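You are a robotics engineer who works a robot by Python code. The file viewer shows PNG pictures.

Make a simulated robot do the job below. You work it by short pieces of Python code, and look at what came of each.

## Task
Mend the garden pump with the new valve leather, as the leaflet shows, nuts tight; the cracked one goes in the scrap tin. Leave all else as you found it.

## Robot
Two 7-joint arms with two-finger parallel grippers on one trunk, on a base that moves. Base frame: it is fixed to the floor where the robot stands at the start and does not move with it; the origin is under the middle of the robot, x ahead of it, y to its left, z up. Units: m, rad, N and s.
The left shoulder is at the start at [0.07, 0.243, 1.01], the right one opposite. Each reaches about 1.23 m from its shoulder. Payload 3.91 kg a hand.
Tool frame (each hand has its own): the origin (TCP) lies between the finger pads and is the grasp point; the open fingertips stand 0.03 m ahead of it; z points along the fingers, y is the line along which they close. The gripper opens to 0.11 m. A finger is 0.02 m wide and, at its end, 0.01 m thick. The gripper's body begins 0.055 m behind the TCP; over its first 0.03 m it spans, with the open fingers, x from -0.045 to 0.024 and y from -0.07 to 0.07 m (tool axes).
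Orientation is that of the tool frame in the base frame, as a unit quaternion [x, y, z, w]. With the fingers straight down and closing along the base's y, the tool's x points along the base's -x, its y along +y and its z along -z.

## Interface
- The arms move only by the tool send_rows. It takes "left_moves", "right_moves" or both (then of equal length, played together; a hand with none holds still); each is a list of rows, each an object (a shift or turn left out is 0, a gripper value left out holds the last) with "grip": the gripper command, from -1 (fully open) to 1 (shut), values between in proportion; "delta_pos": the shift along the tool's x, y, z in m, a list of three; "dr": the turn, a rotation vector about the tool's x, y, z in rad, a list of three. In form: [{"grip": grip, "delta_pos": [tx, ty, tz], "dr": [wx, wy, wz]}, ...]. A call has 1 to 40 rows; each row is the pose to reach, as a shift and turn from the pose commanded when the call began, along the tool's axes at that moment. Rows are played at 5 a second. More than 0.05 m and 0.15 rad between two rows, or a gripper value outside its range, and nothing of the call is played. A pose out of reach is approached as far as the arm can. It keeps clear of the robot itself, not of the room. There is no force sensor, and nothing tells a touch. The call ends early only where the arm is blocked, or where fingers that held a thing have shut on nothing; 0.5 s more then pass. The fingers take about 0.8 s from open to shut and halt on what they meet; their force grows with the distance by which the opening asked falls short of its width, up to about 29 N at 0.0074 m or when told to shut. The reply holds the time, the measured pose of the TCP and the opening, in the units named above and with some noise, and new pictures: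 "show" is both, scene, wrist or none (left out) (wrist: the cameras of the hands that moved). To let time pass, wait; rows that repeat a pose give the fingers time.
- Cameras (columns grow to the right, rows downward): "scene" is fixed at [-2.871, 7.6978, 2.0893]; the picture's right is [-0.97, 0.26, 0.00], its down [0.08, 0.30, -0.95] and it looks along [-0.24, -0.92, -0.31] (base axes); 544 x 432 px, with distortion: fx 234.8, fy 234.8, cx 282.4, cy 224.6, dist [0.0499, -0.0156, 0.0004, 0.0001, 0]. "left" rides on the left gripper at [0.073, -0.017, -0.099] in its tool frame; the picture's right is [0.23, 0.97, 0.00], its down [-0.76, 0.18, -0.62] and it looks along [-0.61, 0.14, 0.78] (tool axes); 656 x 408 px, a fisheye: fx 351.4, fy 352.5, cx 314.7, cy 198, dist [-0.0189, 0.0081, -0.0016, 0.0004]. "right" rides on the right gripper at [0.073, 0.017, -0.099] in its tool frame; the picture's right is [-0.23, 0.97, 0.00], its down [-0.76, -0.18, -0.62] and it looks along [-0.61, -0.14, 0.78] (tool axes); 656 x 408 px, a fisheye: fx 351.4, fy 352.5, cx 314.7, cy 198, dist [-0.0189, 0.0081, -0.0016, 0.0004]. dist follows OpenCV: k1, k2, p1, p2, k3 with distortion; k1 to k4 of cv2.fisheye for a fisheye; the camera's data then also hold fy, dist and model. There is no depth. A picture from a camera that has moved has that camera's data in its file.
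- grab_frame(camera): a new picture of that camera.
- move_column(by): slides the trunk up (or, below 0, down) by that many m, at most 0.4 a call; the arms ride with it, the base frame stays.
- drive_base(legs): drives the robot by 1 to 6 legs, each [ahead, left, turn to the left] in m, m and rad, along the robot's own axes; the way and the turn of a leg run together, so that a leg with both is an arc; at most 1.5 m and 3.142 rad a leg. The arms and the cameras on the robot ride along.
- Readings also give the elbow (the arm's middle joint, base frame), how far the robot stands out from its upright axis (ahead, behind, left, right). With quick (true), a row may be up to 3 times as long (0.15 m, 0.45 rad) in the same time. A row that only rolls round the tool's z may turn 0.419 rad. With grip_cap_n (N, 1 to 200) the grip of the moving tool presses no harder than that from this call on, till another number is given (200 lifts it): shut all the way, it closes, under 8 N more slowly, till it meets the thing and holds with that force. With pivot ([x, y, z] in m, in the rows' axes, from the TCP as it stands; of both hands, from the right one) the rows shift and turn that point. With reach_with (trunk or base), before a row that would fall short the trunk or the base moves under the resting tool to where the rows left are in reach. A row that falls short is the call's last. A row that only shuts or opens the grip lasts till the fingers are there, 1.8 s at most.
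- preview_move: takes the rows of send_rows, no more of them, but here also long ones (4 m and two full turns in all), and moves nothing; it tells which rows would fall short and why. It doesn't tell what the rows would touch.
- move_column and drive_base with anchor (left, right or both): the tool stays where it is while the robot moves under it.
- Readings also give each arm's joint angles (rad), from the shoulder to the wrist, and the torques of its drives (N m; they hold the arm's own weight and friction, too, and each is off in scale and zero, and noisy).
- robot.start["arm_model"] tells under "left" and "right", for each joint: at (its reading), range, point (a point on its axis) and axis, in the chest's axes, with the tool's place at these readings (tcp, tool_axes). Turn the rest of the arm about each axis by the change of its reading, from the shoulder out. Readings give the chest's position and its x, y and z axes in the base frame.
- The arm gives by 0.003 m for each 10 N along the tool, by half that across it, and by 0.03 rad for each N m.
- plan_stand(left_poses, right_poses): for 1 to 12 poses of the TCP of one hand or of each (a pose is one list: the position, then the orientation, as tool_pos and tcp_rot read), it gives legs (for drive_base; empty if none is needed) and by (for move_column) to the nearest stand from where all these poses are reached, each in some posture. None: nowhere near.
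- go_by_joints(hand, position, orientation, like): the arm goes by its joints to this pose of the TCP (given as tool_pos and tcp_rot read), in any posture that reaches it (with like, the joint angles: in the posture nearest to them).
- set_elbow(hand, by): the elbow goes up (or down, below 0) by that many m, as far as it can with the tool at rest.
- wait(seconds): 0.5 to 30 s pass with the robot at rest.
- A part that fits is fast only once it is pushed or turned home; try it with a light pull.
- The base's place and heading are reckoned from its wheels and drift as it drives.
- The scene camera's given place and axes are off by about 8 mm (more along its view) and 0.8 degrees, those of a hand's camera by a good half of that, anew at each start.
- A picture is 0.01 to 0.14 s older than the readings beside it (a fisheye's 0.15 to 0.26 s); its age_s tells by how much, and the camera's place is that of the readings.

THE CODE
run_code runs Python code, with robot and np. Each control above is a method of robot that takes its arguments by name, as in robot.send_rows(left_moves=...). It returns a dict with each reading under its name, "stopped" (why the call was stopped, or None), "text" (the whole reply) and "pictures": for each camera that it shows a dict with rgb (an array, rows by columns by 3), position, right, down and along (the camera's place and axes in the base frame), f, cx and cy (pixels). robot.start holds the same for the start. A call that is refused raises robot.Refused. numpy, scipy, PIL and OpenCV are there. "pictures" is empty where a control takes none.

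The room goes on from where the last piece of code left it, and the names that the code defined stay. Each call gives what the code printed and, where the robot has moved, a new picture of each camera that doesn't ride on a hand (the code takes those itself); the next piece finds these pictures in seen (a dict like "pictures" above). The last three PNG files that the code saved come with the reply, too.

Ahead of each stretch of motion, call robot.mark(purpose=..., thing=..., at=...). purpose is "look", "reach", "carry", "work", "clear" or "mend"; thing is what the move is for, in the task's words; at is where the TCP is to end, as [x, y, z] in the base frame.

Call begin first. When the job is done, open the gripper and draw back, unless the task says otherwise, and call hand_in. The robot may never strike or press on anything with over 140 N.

Request:
begin()

```text
The code runs in /workdir/runs/start0.
t: 0.0
left_tool_pos: [0.708, 0.3793, 0.9597]
left_tcp_rot: [0.0, 1.0, 0.0, 0.0]
left_width: 0.1101
left_joint angles: [1.285, 1.019, -0.89, 1.948, 1.562, -2.025, 0.871]
left_joint torques: [26.81, 14.44, 21.18, 0.35, -0.31, -0.09, -0.09]
left_elbow: [0.3736, 0.688, 0.9447]
right_tool_pos: [0.7657, -0.3054, 0.9521]
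right_tcp_rot: [0.0, 1.0, -0.002, -0.002]
right_width: 0.1103
right_joint angles: [1.326, 0.892, -0.963, 1.833, -1.63, 1.993, -2.262]
right_joint torques: [44.23, 6.58, 18.04, 0.85, 0.1, 0.32, -0.36]
right_elbow: [0.4237, -0.6443, 0.941]
trunk travel left (down, up): [-0.455, 0.485]
robot x, y, heading: [0.0033, -0.001, -0.001]
stands out: [0.832, 0.269, 0.796, 0.732]
chest position: [0.0189, 0.0115, 1.0114]
chest axes: [[0.9998, -0.0002, -0.0196], [0.0, 0.9999, -0.0108], [0.0196, 0.0108, 0.9998]]
at 0 s; pictures: scene
```

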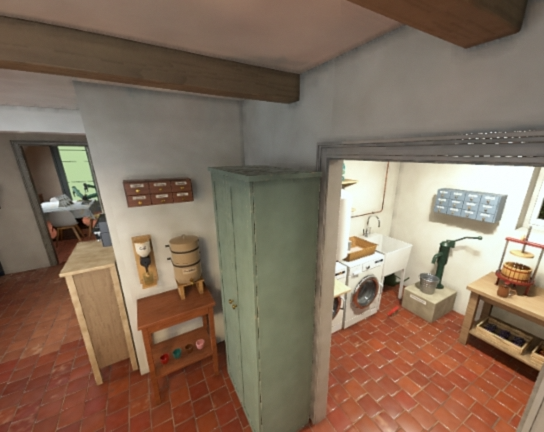

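```python
from PIL import Image
import cv2, json
print(robot.start.keys())
print(robot.start['text'])
print(robot.start['arm_model'])
def save(p,name,s=2):
    im=Image.fromarray(p['rgb']); im=im.resize((int(im.width*s),int(im.height*s)),Image.LANCZOS); im.save(name)
for c in ['scene','left','right']:
    r=robot.grab_frame(camera=c)
    p=r['pictures'][c]
    print(c,{k:v for k,v in p.items() if k!='rgb'})
    save(p,c+'.png',2.5 if c=='scene' else 2)
print([m for m in dir(robot) if not m.startswith('_')])
```

```text
dict_keys(['stopped', 'text', 't', 'left_tool_pos', 'left_tcp_rot', 'left_width', 'left_joint angles', 'left_joint torques', 'left_elbow', 'right_tool_pos', 'right_tcp_rot', 'right_width', 'right_joint angles', 'right_joint torques', 'right_elbow', 'trunk travel left (down, up)', 'robot x, y, heading', 'stands out', 'chest position', 'chest axes', 'pictures', 'arm_model'])
t: 0.0
left_tool_pos: [0.708, 0.3793, 0.9597]
left_tcp_rot: [0.0, 1.0, 0.0, 0.0]
left_width: 0.1101
left_joint angles: [1.285, 1.019, -0.89, 1.948, 1.562, -2.025, 0.871]
left_joint torques: [26.81, 14.44, 21.18, 0.35, -0.31, -0.09, -0.09]
left_elbow: [0.3736, 0.688, 0.9447]
right_tool_pos: [0.7657, -0.3054, 0.9521]
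right_tcp_rot: [0.0, 1.0, -0.002, -0.002]
right_width: 0.1103
right_joint angles: [1.326, 0.892, -0.963, 1.833, -1.63, 1.993, -2.262]
right_joint torques: [44.23, 6.58, 18.04, 0.85, 0.1, 0.32, -0.36]
right_elbow: [0.4237, -0.6443, 0.941]
trunk travel left (down, up): [-0.455, 0.485]
robot x, y, heading: [0.0033, -0.001, -0.001]
stands out: [0.832, 0.269, 0.796, 0.732]
chest position: [0.0189, 0.0115, 1.0114]
chest axes: [[0.9998, -0.0002, -0.0196], [0.0, 0.9999, -0.0108], [0.0196, 0.0108, 0.9998]]
{'left': {'at': [1.28439, 1.01927, -0.89047, 1.94761, 1.56277, -2.02493, 0.8704], 'range': [[-1.15192, 2.96706], [-0.40143, 2.56563], [-2.56563, 2.56563], [0.03491, 2.51327], [-2.86234, 2.86234], [-2.00713, 2.00713], [-3.00197, 3.00197]], 'point': [[0.0502, 0.1449, 0.002], [0.0502, 0.2316, 0.0029], [0.1322, 0.37, -0.018], [0.3533, 0.6777, -0.0509], [0.4716, 0.5902, 0.0216], [0.6624, 0.3536, 0.1727], [0.6646, 0.3549, 0.1177]], 'axis': [[0.0002, -0.9999, -0.0108], [0.2637, -0.0104, 0.9645], [-0.5053, -0.8532, 0.129], [0.3118, -0.3199, -0.8947], [-0.5622, 0.6969, -0.4452], [-0.7634, -0.6444, -0.0446], [-0.039, -0.0229, 0.999]], 'slides': [False, False, False, False, False, False, False], 'tcp': [0.6699, 0.358, -0.0171], 'tool_axes': [[-0.9992, 0.0, -0.039], [-0.0009, 0.9997, 0.0228], [0.039, 0.0229, -0.999]]}, 'right': {'at': [1.32558, 0.89169, -0.96272, 1.83347, -1.62979, 1.99264, -2.26247], 'range': [[-1.15192, 2.96706], [-0.40143, 2.56563], [-2.56563, 2.56563], [0.03491, 2.51327], [-2.86234, 2.86234], [-2.00713, 2.00713], [-3.00197, 3.00197]], 'point': [[0.0503, -0.1668, -0.0014], [0.0503, -0.2534, -0.0023], [0.1496, -0.3794, -0.0265], [0.4093, -0.6543, -0.0673], [0.5288, -0.5662, 0.0023], [0.7208, -0.3302, 0.1529], [0.7229, -0.3292, 0.098]], 'axis': [[0.0002, -0.9999, -0.0108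], [-0.2237, 0.0105, -0.9746], [0.6123, -0.7764, -0.1489], [-0.2496, -0.3686, 0.8955], [0.5654, 0.6953, 0.4437], [-0.77, 0.6378, -0.018], [0.0381, 0.0178, -0.9991]], 'slides': [False, False, False, False, False, False, False], 'tcp': [0.728, -0.3268, -0.0369], 'tool_axes': [[-0.9993, 0.0, -0.0381], [-0.0007, 0.9998, 0.0178], [0.0381, 0.0178, -0.9991]]}}
scene {'position': array([-2.871 ,  7.6978,  2.0893]), 'right': array([-0.9667,  0.256 ,  0.    ]), 'down': array([ 0.0783,  0.2959, -0.952 ]), 'along': array([-0.2437, -0.9203, -0.3061]), 'f': 234.8, 'cx': 282.4, 'cy': 224.6, 'fy': 234.8, 'dist': array([ 0.0499, -0.0156,  0.0004,  0.0001,  0.    ]), 'model': 'radial', 'age_s': 0.1}
left {'position': array([0.6339, 0.3613, 1.056 ]), 'right': array([-0.2276,  0.9738,  0.0023]), 'down': array([0.7606, 0.1763, 0.6248]), 'along': array([ 0.608 ,  0.144 , -0.7808]), 'f': 351.4, 'cx': 314.7, 'cy': 198.0, 'fy': 352.5, 'dist': array([-0.0189,  0.0081, -0.0016,  0.0004]), 'model': 'fisheye', 'age_s': 0.215}
right {'position': array([ 0.6923, -0.2882,  1.0503]), 'right': array([ 0.2255,  0.9743, -0.0042]), 'down': array([ 0.7634, -0.174 ,  0.6221]), 'along': array([ 0.6054, -0.1435, -0.7829]), 'f': 351.4, 'cx': 314.7, 'cy': 198.0, 'fy': 352.5, 'dist': array([-0.0189,  0.0081, -0.0016,  0.0004]), 'model': 'fisheye', 'age_s': 0.235}
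['Refused', 'start']
at 0 s; pictures: scene.png, left.png, right.png
```

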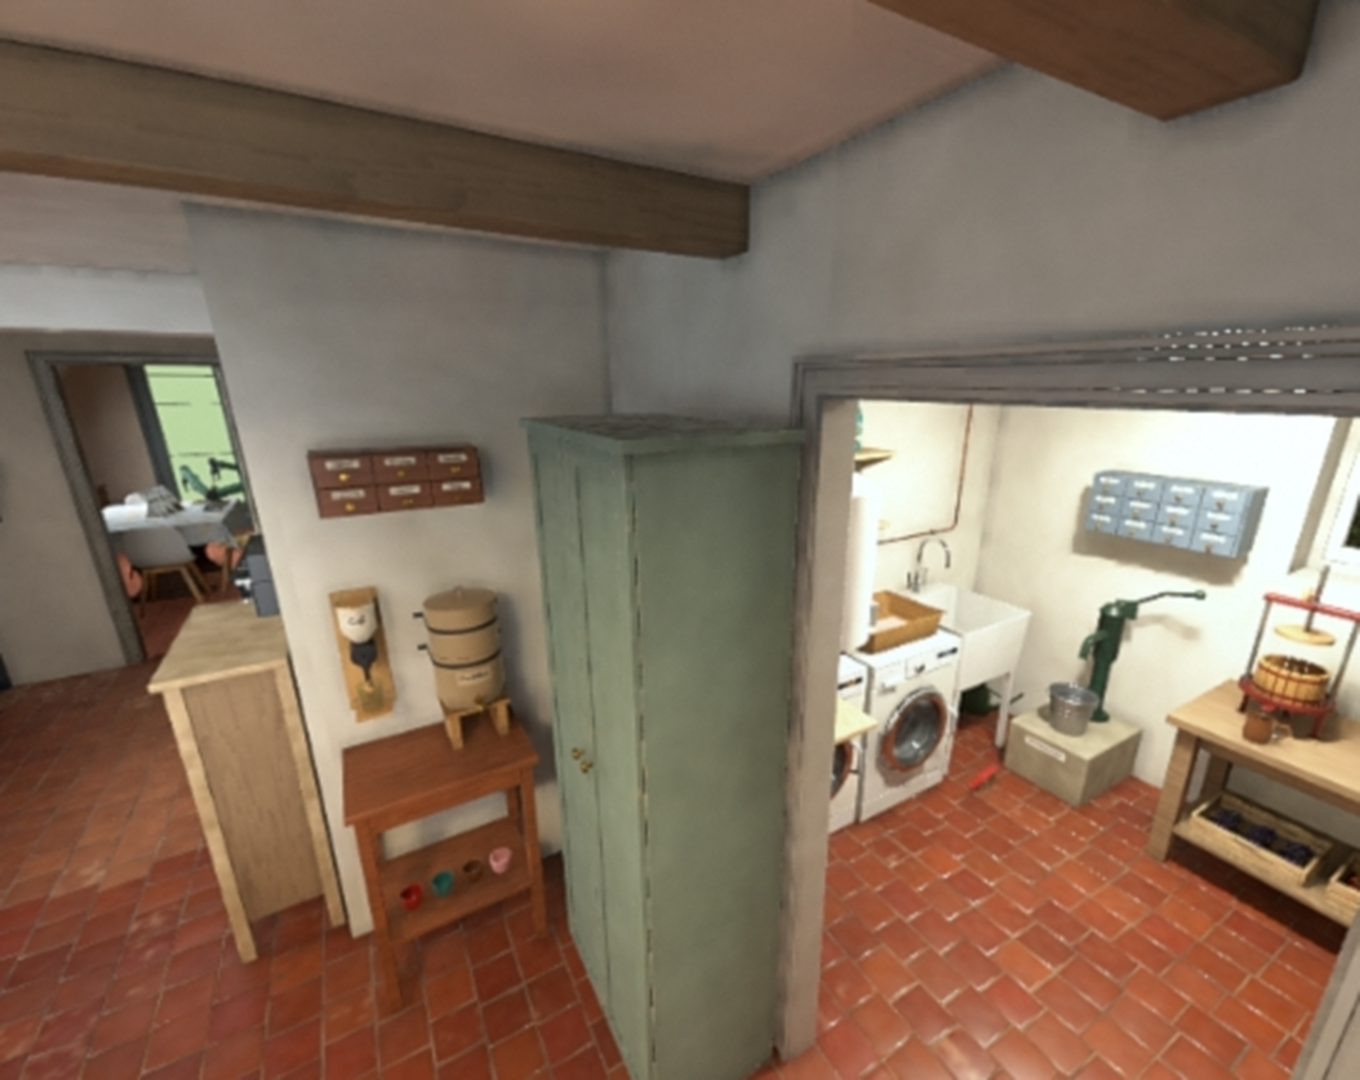

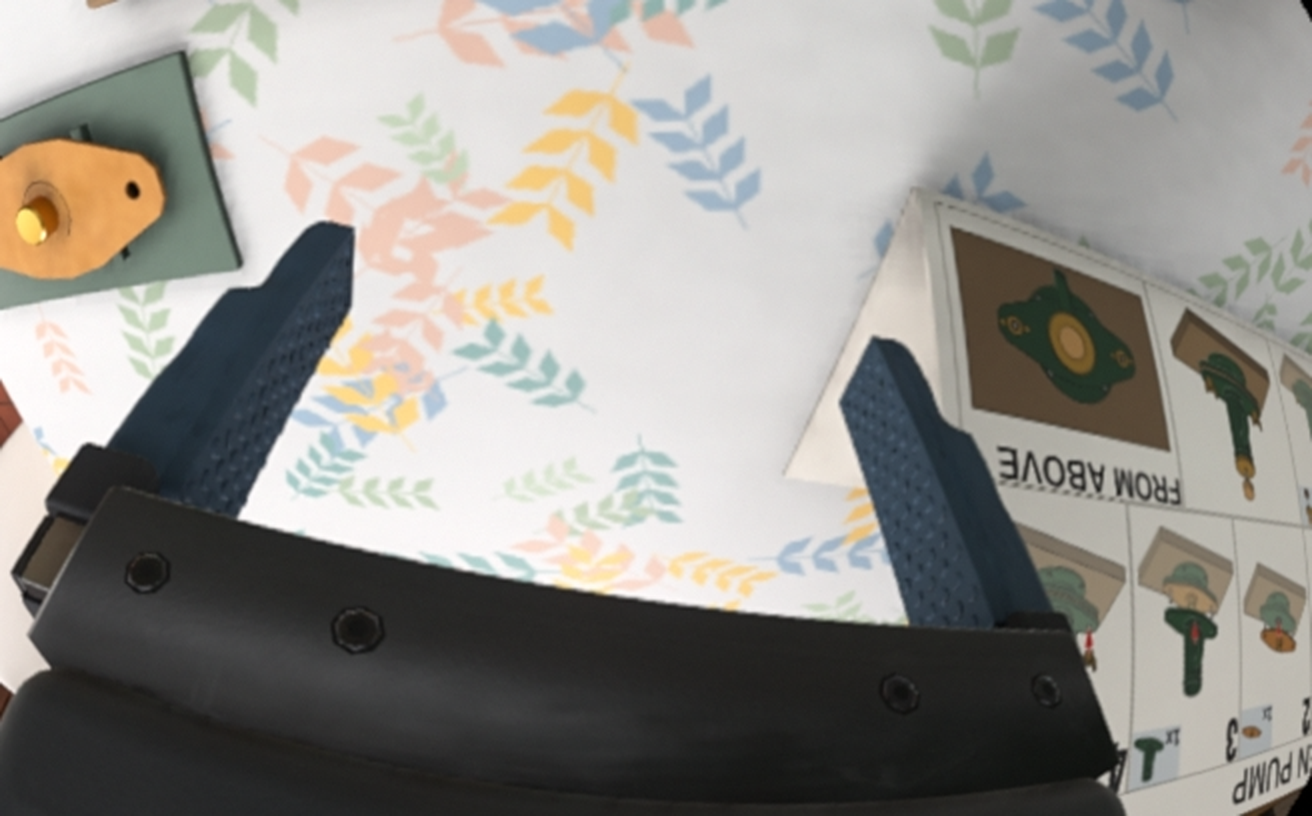

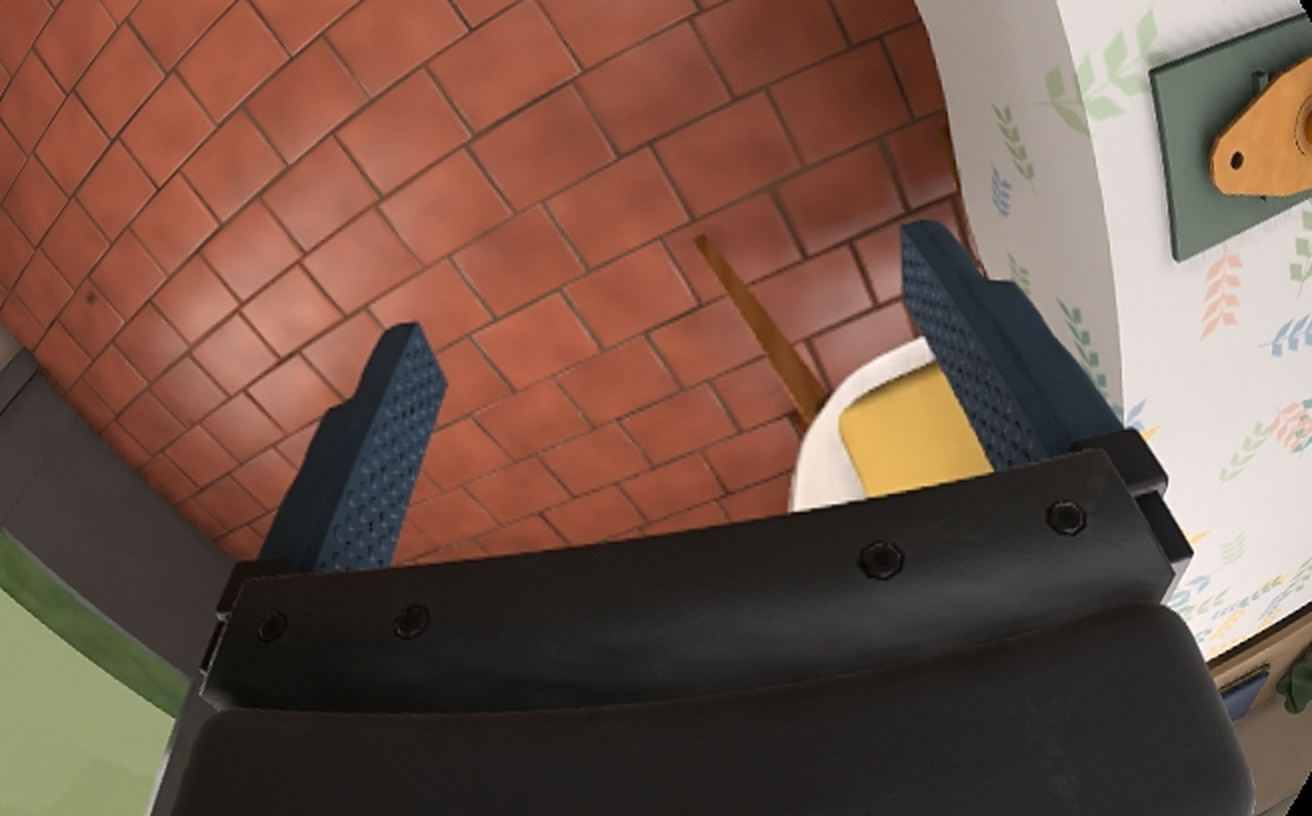

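```python
from scipy.spatial.transform import Rotation as R
def grab(c): return robot.grab_frame(camera=c)['pictures'][c]
def avg(c,n=6):
    ps=[grab(c) for _ in range(n)]
    p=dict(ps[-1]); p['rgb']=np.mean([q['rgb'].astype(float) for q in ps],0).round().astype(np.uint8)
    for k in ['position','right','down','along']: p[k]=np.mean([q[k] for q in ps],0)
    return p
def Kof(p): return np.array([[p['f'],0,p['cx']],[0,p['fy'],p['cy']],[0,0,1.]])
def Rof(p):
    M=np.array([p['right'],p['down'],p['along']]).T
    U,_,Vt=np.linalg.svd(M); return U@Vt
def proj(p,P):
    P=np.asarray(P,float); sh=P.shape[:-1]
    c=(P.reshape(-1,3)-p['position'])@Rof(p)
    if p['model']=='fisheye':
        r=np.hypot(c[:,0],c[:,1]); th=np.arctan2(r,c[:,2]); k=p['dist']
        td=th*(1+k[0]*th**2+k[1]*th**4+k[2]*th**6+k[3]*th**8)
        s=td/np.maximum(r,1e-12)
        uv=np.stack([p['f']*c[:,0]*s+p['cx'],p['fy']*c[:,1]*s+p['cy']],-1)
    else:
        uv=cv2.projectPoints(c,np.zeros(3),np.zeros(3),Kof(p),np.array(p['dist']))[0].reshape(-1,2)
    return uv.reshape(sh+(2,))
def ray(p,uv):
    uv=np.asarray(uv,float); sh=uv.shape[:-1]; uv=uv.reshape(-1,2)
    if p['model']=='fisheye':
        x=(uv[:,0]-p['cx'])/p['f']; y=(uv[:,1]-p['cy'])/p['fy']; td=np.hypot(x,y); th=td.copy(); k=p['dist']
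        for _ in range(20): th=td/(1+k[0]*th**2+k[1]*th**4+k[2]*th**6+k[3]*th**8)
        s=np.sin(th)/np.maximum(td,1e-12); d=np.stack([x*s,y*s,np.cos(th)],-1)
    else:
        n=cv2.undistortPoints(uv.reshape(-1,1,2),Kof(p),np.array(p['dist'])).reshape(-1,2); d=np.c_[n,np.ones(len(n))]; d/=np.linalg.norm(d,axis=1)[:,None]
    return (d@Rof(p).T).reshape(sh+(3,))
def onz(p,uv,z):
    d=ray(p,uv); t=(z-p['position'][2])/d[...,2]; return p['position']+d*t[...,None]
def tri(obs):
    A=np.zeros((3,3));b=np.zeros(3)
    for p,uv in obs:
        d=ray(p,uv); M=np.eye(3)-np.outer(d,d); A+=M; b+=M@p['position']
    X=np.linalg.solve(A,b)
    return X,[float(np.linalg.norm(proj(p,X)-np.array(uv))) for p,uv in obs]
def crop(p,box,name,s=6):
    im=Image.fromarray(p['rgb']).crop(box); im=im.resize((int(im.width*s),int(im.height*s)),Image.BICUBIC); im.save(name)
S0=avg('scene',8); L0=avg('left'); R0=avg('right')
crop(S0,(20,160,120,250),'a.png',10)
Image.fromarray(L0['rgb'][::-1,::-1]).crop((0,0,300,340)).resize((1200,1360),Image.BICUBIC).save('b.png')
for P in [[0,0,0],[0,0,1],[0.708,0.379,0.96],[0.766,-0.305,0.95],[1,0.5,0.75]]: print(P,(proj(S0,P)-[20,160])*10)
print(robot.grab_frame(camera='left')['text'])
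```

```text
[0, 0, 0] [1006.87890861  624.66766459]
[0, 0, 1] [929.66282898 283.78683041]
[0.708, 0.379, 0.96] [549.80542839 331.58894446]
[0.766, -0.305, 0.95] [659.5570157  294.10371212]
[1, 0.5, 0.75] [404.83354508 427.59170077]
taken
at 0 s; pictures: a.png, b.png
```

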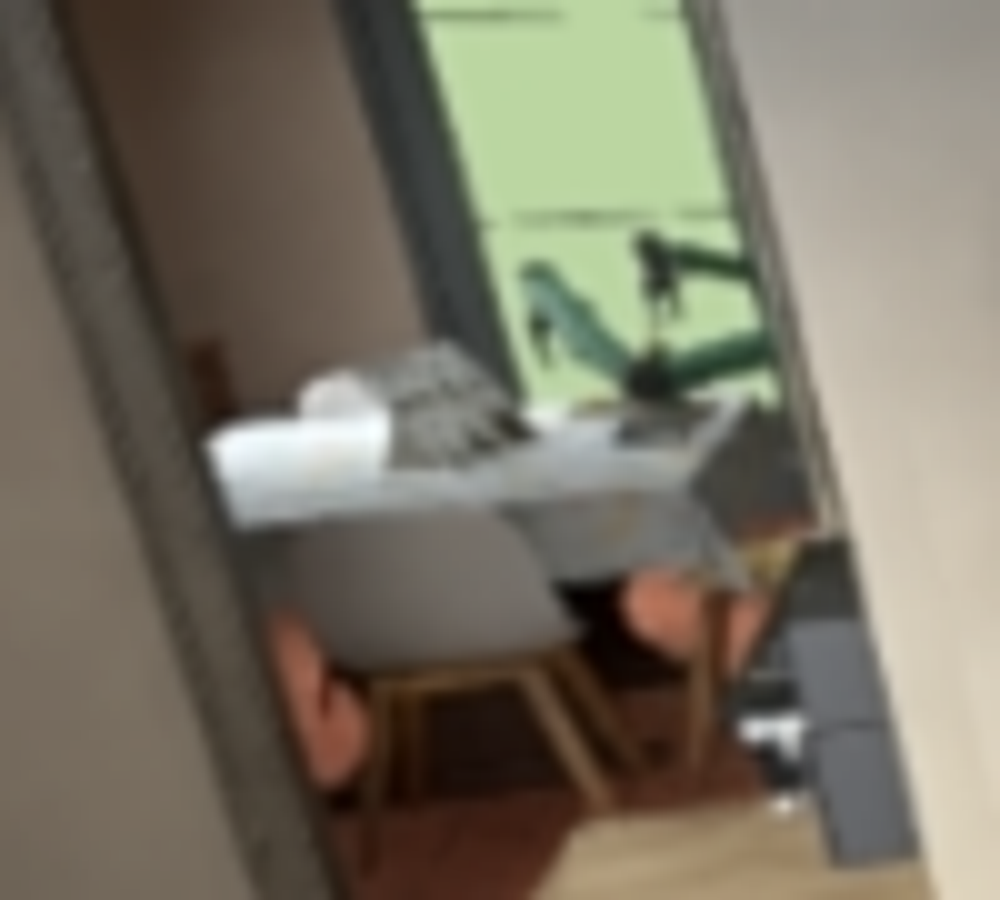

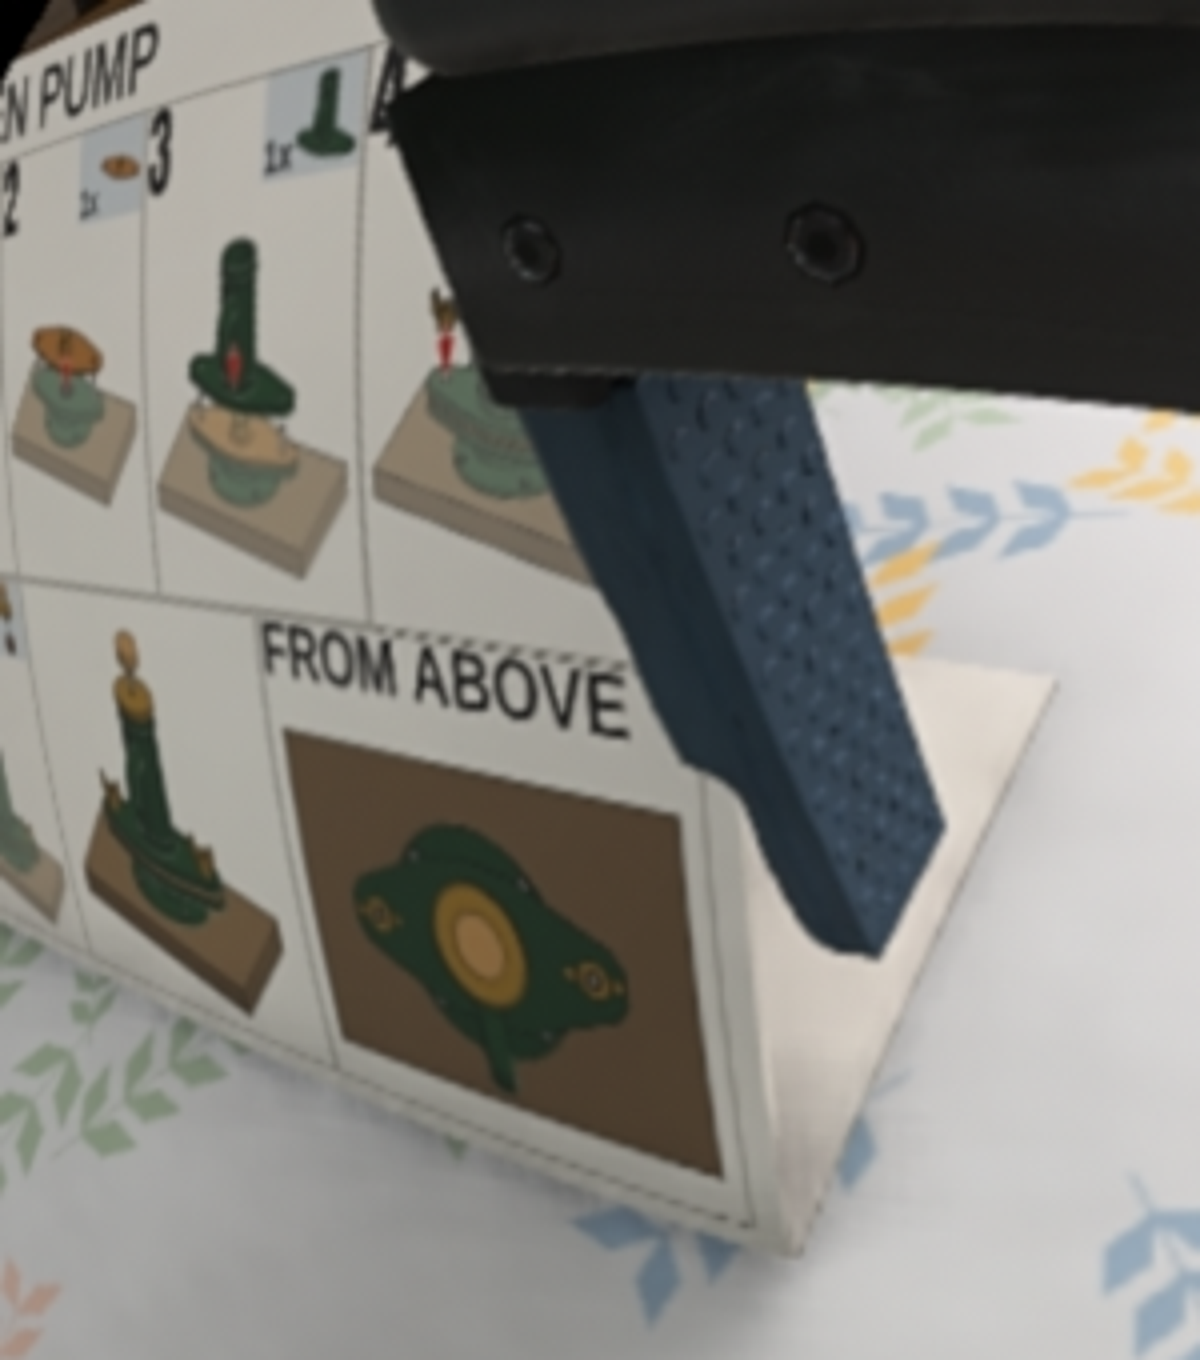

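```python
def ortho(p,z,xr,yr,res=0.001,grid=0.05,label=True):
    # picture: up = +x, left = +y
    xs=np.arange(xr[1],xr[0],-res); ys=np.arange(yr[1],yr[0],-res)
    X,Y=np.meshgrid(xs,ys,indexing='ij'); P=np.stack([X,Y,np.full_like(X,z)],-1)
    uv=proj(p,P).astype(np.float32)
    im=cv2.remap(p['rgb'],uv[...,0],uv[...,1],cv2.INTER_CUBIC)
    if grid:
        ov=im.copy()
        for x in np.arange(np.ceil(xr[0]/grid)*grid,xr[1],grid):
            r=int(round((xr[1]-x)/res)); cv2.line(ov,(0,r),(im.shape[1],r),(0,0,255),1)
        for y in np.arange(np.ceil(yr[0]/grid)*grid,yr[1],grid):
            c=int(round((yr[1]-y)/res)); cv2.line(ov,(c,0),(c,im.shape[0]),(0,0,255),1)
        im=cv2.addWeighted(im,0.7,ov,0.3,0)
        for x in np.arange(np.ceil(xr[0]/grid)*grid,xr[1],grid):
            r=int(round((xr[1]-x)/res)); cv2.putText(im,'%.3f'%x,(2,r-2),0,0.4,(255,0,0),1)
        for y in np.arange(np.ceil(yr[0]/grid)*grid,yr[1],grid):
            c=int(round((yr[1]-y)/res)); cv2.putText(im,'%.3f'%y,(c+2,12),0,0.4,(255,0,0),1)
    return im
a=ortho(L0,0.75,(0.3,1.3),(-0.3,1.0),0.001,0.1); b=ortho(R0,0.75,(0.3,1.3),(-0.3,1.0),0.001,0.1)
Image.fromarray(a).save('a.png');Image.fromarray(b).save('b.png')
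```

```text
at 0 s; pictures: a.png, b.png
```

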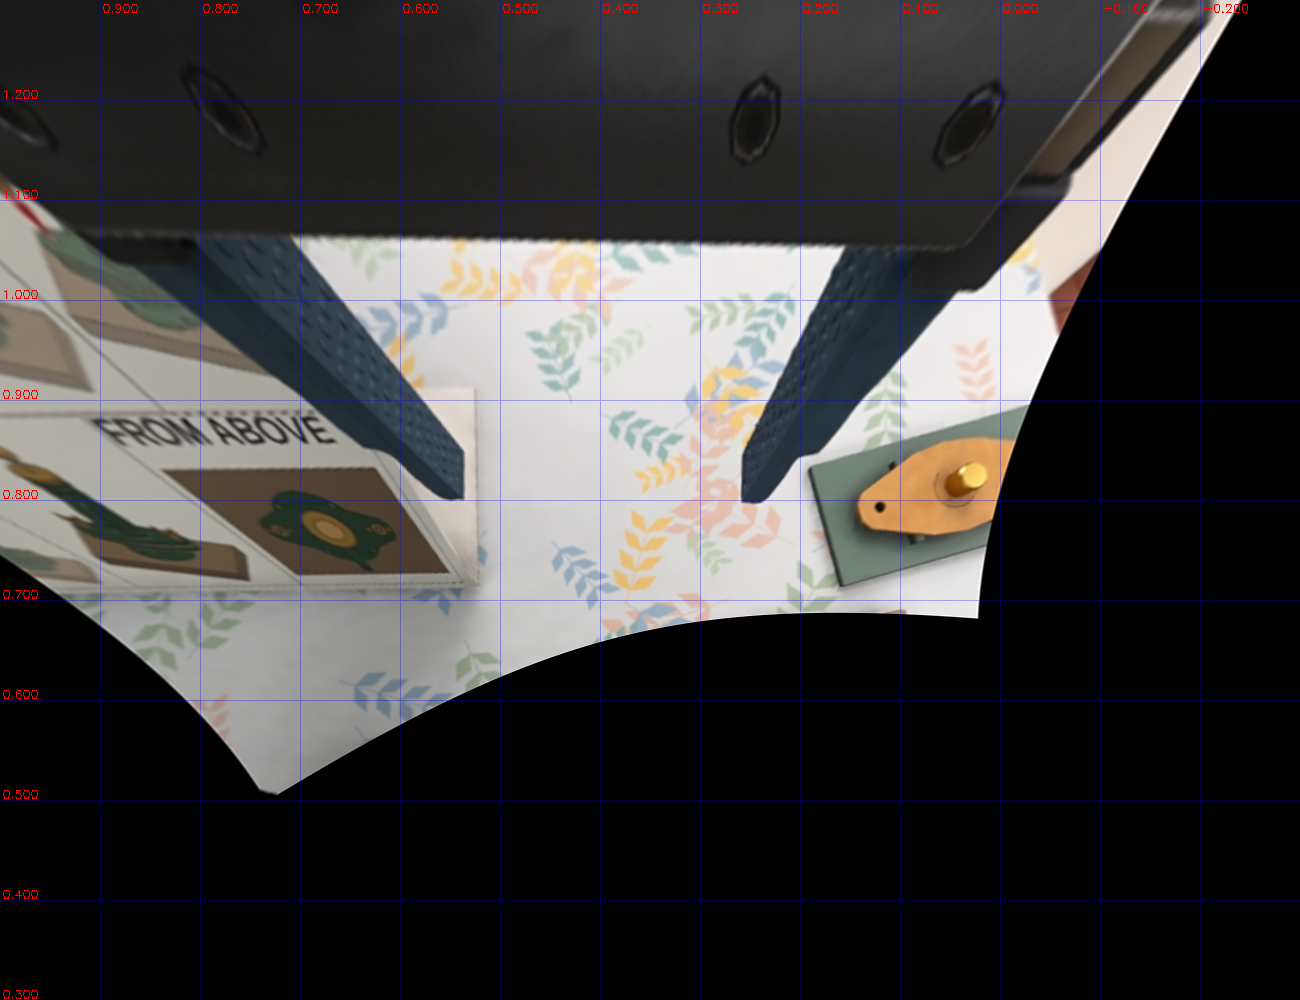

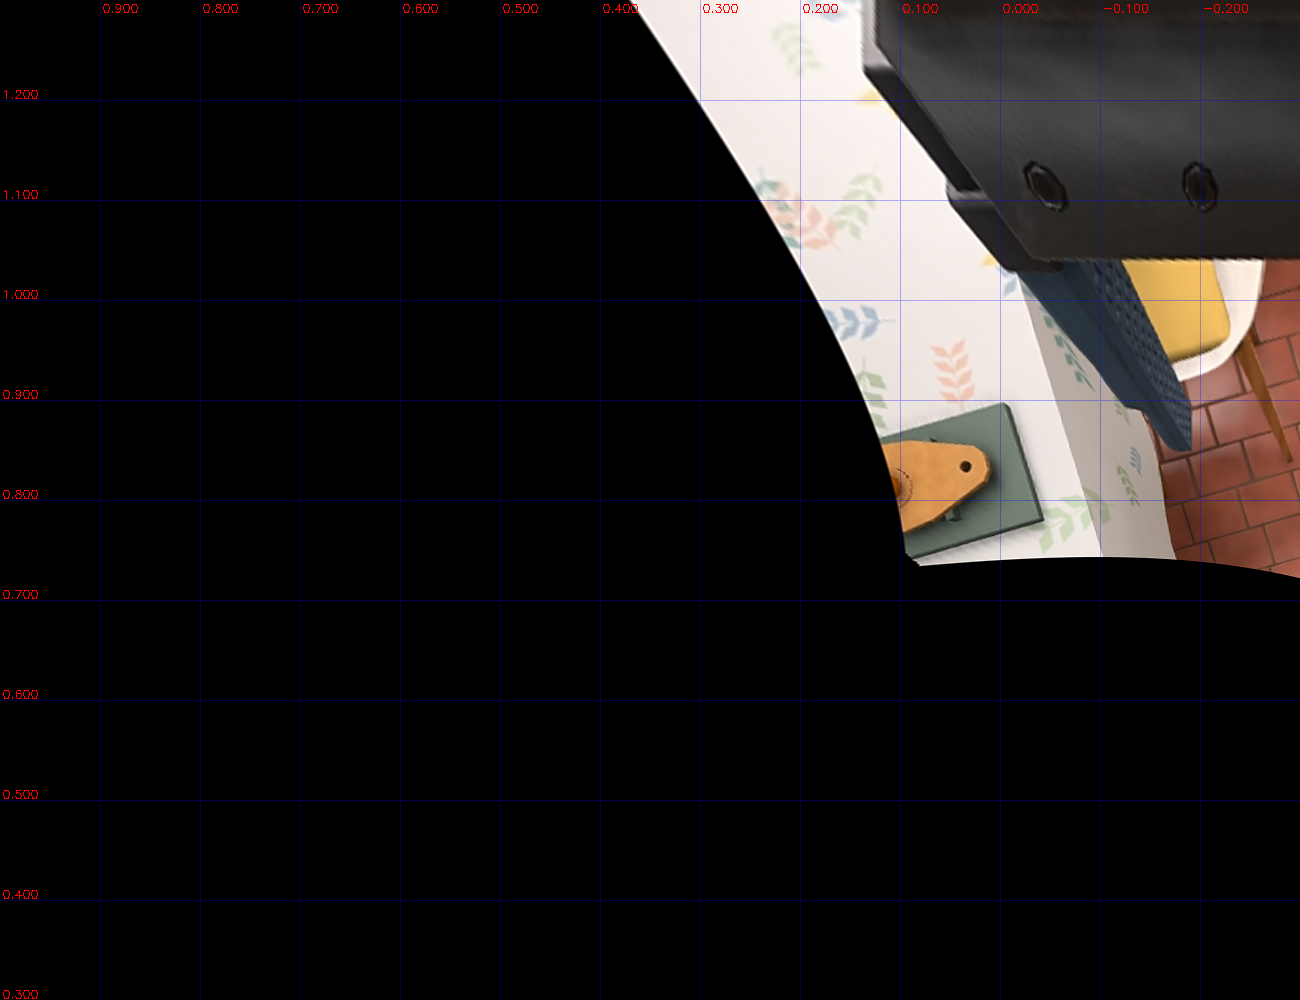

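```python
AM=robot.start['arm_model']
last=robot.start
def chestT(r):
    return np.array(r['chest position']),np.array(r['chest axes']).T
def fk(hand,q,r=None):
    m=AM[hand]; Rm=np.eye(3); t=np.zeros(3); pts=[];axs=[]
    for i in range(7):
        a=np.array(m['axis'][i]); a/=np.linalg.norm(a); p=np.array(m['point'][i])
        pts.append(Rm@p+t); axs.append(Rm@a)
        Ri=R.from_rotvec(a*(q[i]-m['at'][i])).as_matrix()
        t=Rm@(p-Ri@p)+t; Rm=Rm@Ri
    tcp=Rm@np.array(m['tcp'])+t; Rt=Rm@np.array(m['tool_axes']).T
    cp,cR=chestT(r or last)
    return cp+cR@tcp,cR@Rt,cp+np.array(pts)@cR.T,np.array(axs)@cR.T
for h in ['left','right']:
    o=fk(h,last[h+'_joint angles']); print(h,o[0],R.from_matrix(o[1]).as_quat()); print(o[2])
r=robot.grab_frame(camera='left'); print(r.keys())
d=ray(S0,[85.5,193]); 
for y in [0,0.1,0.2,0.3]: print(S0['position']+d*(y-S0['position'][1])/d[1])
DOWN=R.from_quat([0,1,0,0])
def ori(yaw=0,pitch=0,roll=0):
    # yaw about base z (deg); pitch>0: fingers lean forward (away from camera side); roll about the forward axis
    return R.from_euler('z',yaw,degrees=True)*R.from_euler('y',-pitch,degrees=True)*R.from_euler('x',roll,degrees=True)*DOWN
cmd={h:[np.array(last[h+'_tool_pos']),R.from_quat(last[h+'_tcp_rot'])] for h in ['left','right']}
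def row(h,p,Q,g=None):
    p0,Q0=cmd[h]; d={'delta_pos':[float(v) for v in Q0.inv().apply(np.array(p)-p0)],'dr':[float(v) for v in (Q0.inv()*Q).as_rotvec()]}
    if g is not None: d['grip']=float(g)
    return d
r=robot.preview_move(left_moves=[row('left',[0.55,0.42,0.96],ori(-70))],right_moves=[row('right',[0.55,-0.25,0.96],ori(70))]); print(r)
```

```text
left [0.68836445 0.36899826 0.97790032] [-3.73585070e-04  9.99925526e-01  6.17292803e-03  1.05212577e-02]
[[0.06912916 0.15639707 1.01085076]
 [0.06914682 0.24309812 1.01081423]
 [0.15077119 0.3812192  0.98685574]
 [0.37128124 0.68843447 0.94643229]
 [0.49085073 0.60165211 1.01769751]
 [0.68427657 0.36659475 1.16784978]
 [0.68548781 0.36731619 1.11280573]]
right [ 0.74614861 -0.31621149  0.96390414] [4.79893713e-04 9.99952053e-01 3.23481023e-03 9.23019033e-03]
[[ 0.0691625  -0.1553085   1.01081584]
 [ 0.06914485 -0.24190956  1.01085129]
 [ 0.16792308 -0.36820975  0.98612164]
 [ 0.42670904 -0.64365217  0.94332861]
 [ 0.54760772 -0.55490669  1.00961292]
 [ 0.74267848 -0.31745569  1.15384488]
 [ 0.74369962 -0.31707928  1.09890364]]
dict_keys(['stopped', 'text', 'taken', 'pictures'])
[0.65893739 0.         0.8963427 ]
[0.61308094 0.1        0.91184008]
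[0.5672245  0.2        0.92733746]
[0.52136805 0.3        0.94283484]
{'stopped': None, 'text': 'right hand would fall short: row 1 (row 1: joint 6, 7 at its end (1 is at the shoulder); short by 0.015 m and 0.087 rad; another posture of the arm reaches the last pose; with reach_with the robot looks for a place from which the rows are in reach)', 'right hand would fall short': 'row 1 (row 1: joint 6, 7 at its end (1 is at the shoulder); short by 0.015 m and 0.087 rad; another posture of the arm reaches the last pose; with reach_with the robot looks for a place from which the rows are in reach)', 'pictures': {}}
at 0 s; pictures: scene
```

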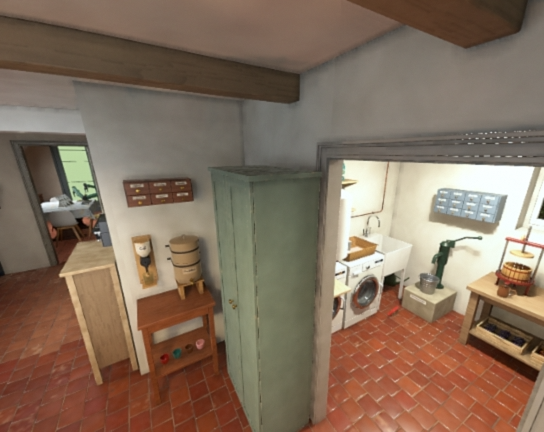

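```python
def upd(r,sync=False):
    global last
    last=r
    if r.get('stopped'): print('STOPPED:',r['stopped'])
    if sync:
        for h in ['left','right']: cmd[h]=[np.array(r[h+'_tool_pos']),R.from_quat(r[h+'_tcp_rot'])]
    return r
robot.mark(purpose='look',thing='garden pump and leaflet',at=[0.708,0.379,1.26])
r=upd(robot.move_column(by=0.3),True); print(r['text'])
def show(p,name,s=2):
    im=Image.fromarray(p['rgb'][::-1,::-1]); im.resize((int(im.width*s),int(im.height*s)),Image.LANCZOS).save(name)
L1=avg('left',4);R1=avg('right',4); show(L1,'a.png'); show(R1,'b.png')
```

```text
t: 4.4
left_tool_pos: [0.709, 0.381, 1.2577]
left_tcp_rot: [0.0, 1.0, 0.0, -0.001]
left_width: 0.1101
left_joint angles: [1.281, 1.025, -0.888, 1.963, 1.571, -2.025, 0.881]
left_joint torques: [26.73, 15.19, 21.4, -0.26, -0.21, -0.11, -0.13]
left_elbow: [0.3708, 0.6892, 1.2451]
right_tool_pos: [0.7653, -0.3056, 1.2521]
right_tcp_rot: [0.0, 1.0, -0.003, -0.001]
right_width: 0.1103
right_joint angles: [1.323, 0.902, -0.96, 1.848, -1.623, 1.995, -2.257]
right_joint torques: [44.31, 7.96, 17.28, 0.86, 0.08, 0.56, -0.09]
right_elbow: [0.4244, -0.647, 1.2421]
trunk travel left (down, up): [-0.755, 0.185]
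robot x, y, heading: [0.0033, -0.001, -0.001]
stands out: [0.832, 0.269, 0.801, 0.732]
chest position: [0.0267, 0.0153, 1.3102]
chest axes: [[0.9998, -0.0002, -0.02], [0.0, 0.9999, -0.011], [0.02, 0.011, 0.9997]]
at 4 s; pictures: scene, a.png, b.png
```

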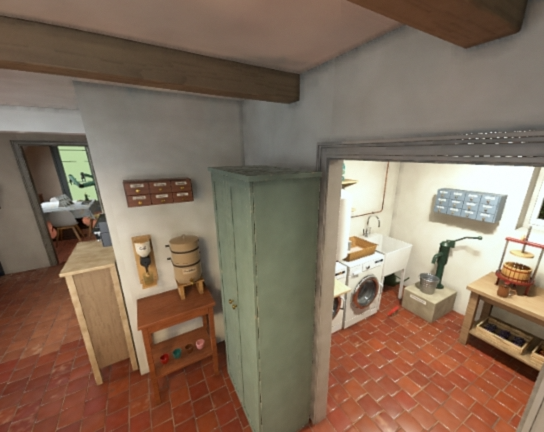

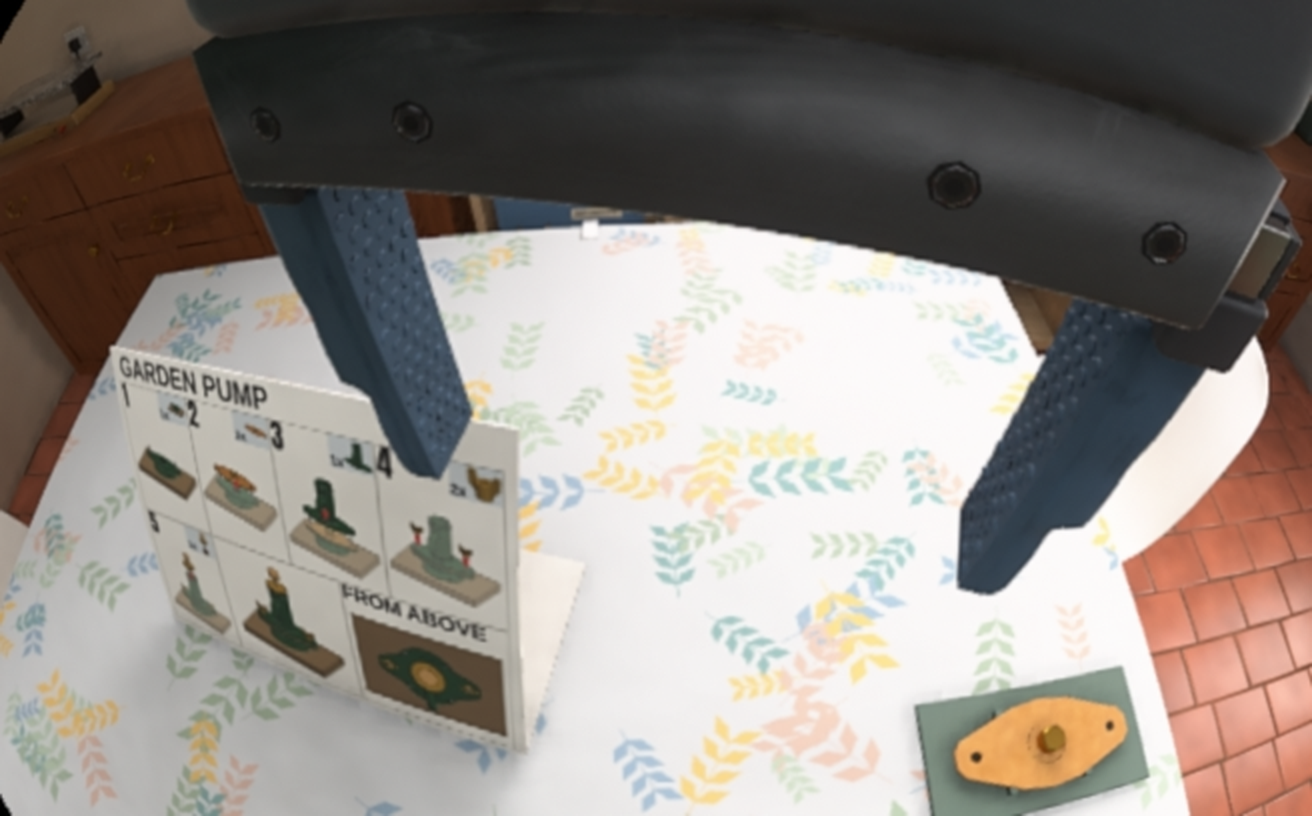

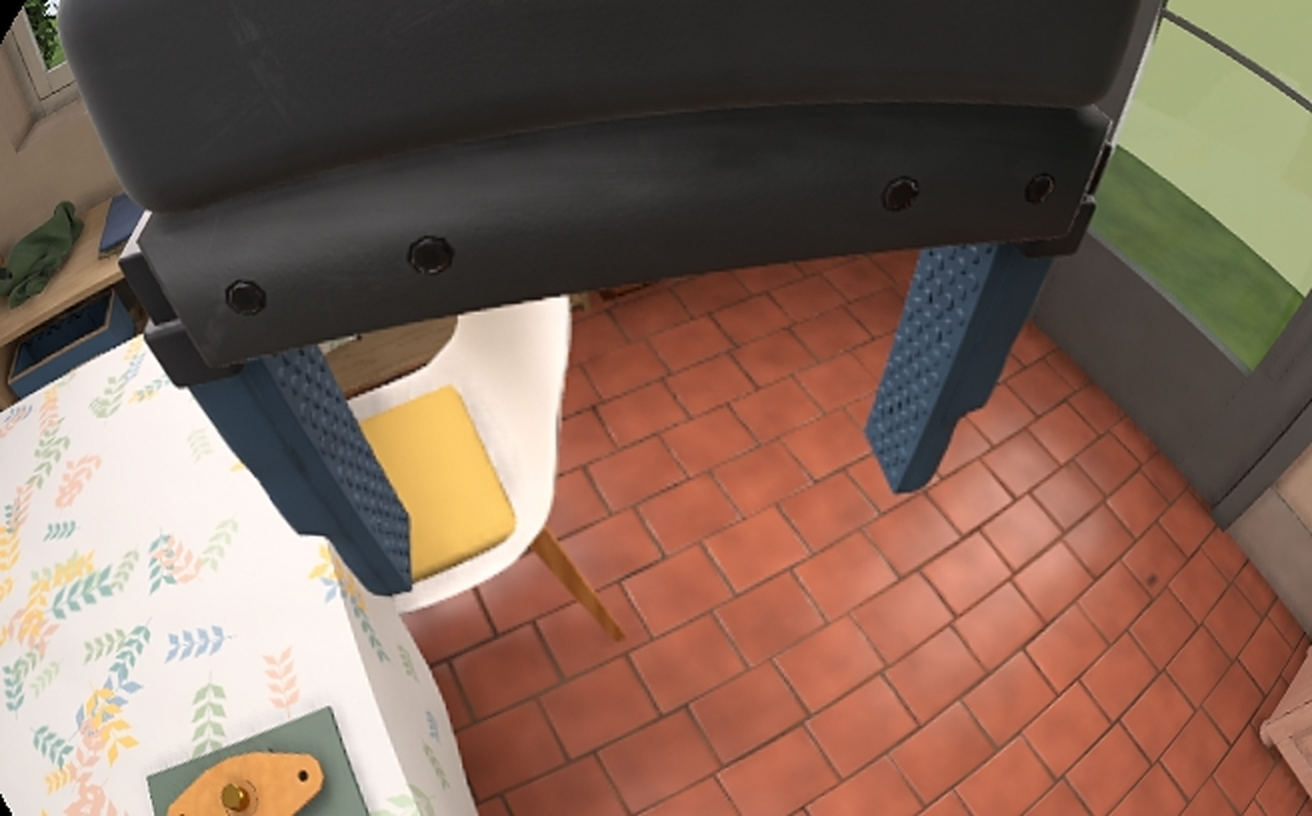

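```python
def S(u,v,s=2): # coordinates in a shown (rotated, scaled) picture -> raw pixel
    return np.array([655-((u+0.5)/s-0.5),407-((v+0.5)/s-0.5)])
def view(p,target,fov=40,size=(1000,1000),up=(0,0,1)):
    z=np.array(target,float)-p['position']; z/=np.linalg.norm(z)
    x=np.cross(z,up); x/=np.linalg.norm(x); y=np.cross(z,x)
    f=size[0]/2/np.tan(np.radians(fov/2)); U,V=np.meshgrid(np.arange(size[0]),np.arange(size[1]))
    D=((U-size[0]/2)/f)[...,None]*x+((V-size[1]/2)/f)[...,None]*y+z
    uv=proj(p,p['position']+D).astype(np.float32)
    return dict(rgb=cv2.remap(p['rgb'],uv[...,0],uv[...,1],cv2.INTER_CUBIC),position=p['position'],right=x,down=y,along=z,f=f,fy=f,cx=size[0]/2,cy=size[1]/2,dist=np.zeros(5),model='radial')
def sv(v,name,gamma=1):
    im=v['rgb'] if isinstance(v,dict) else v
    if gamma!=1: im=(255*(im/255.)**gamma).astype(np.uint8)
    Image.fromarray(im).save(name)
sv(view(L1,[0.75,0.75,0.88],55,(1300,1000)),'a.png')
S1=avg('scene',8); crop(S1,(20,160,120,250),'b.png',10)
print(tri([(L1,S(1109,726)),(R1,S(303,776))]), tri([(L1,S(1122,668)),(R1,S(330,707))]),tri([(L1,S(1051,738)),(R1,S(233,795))]))
```

```text
(array([0.82199069, 0.0082989 , 0.78394134]), [1.2656717288610413, 1.358452124227817]) (array([ 0.8871536 , -0.01666951,  0.77210008]), [1.4774345689796256, 1.6170062893517754]) (array([0.80396082, 0.07694311, 0.79476069]), [1.4908735344932955, 1.5002983145325406])
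at 4 s; pictures: a.png, b.png
```

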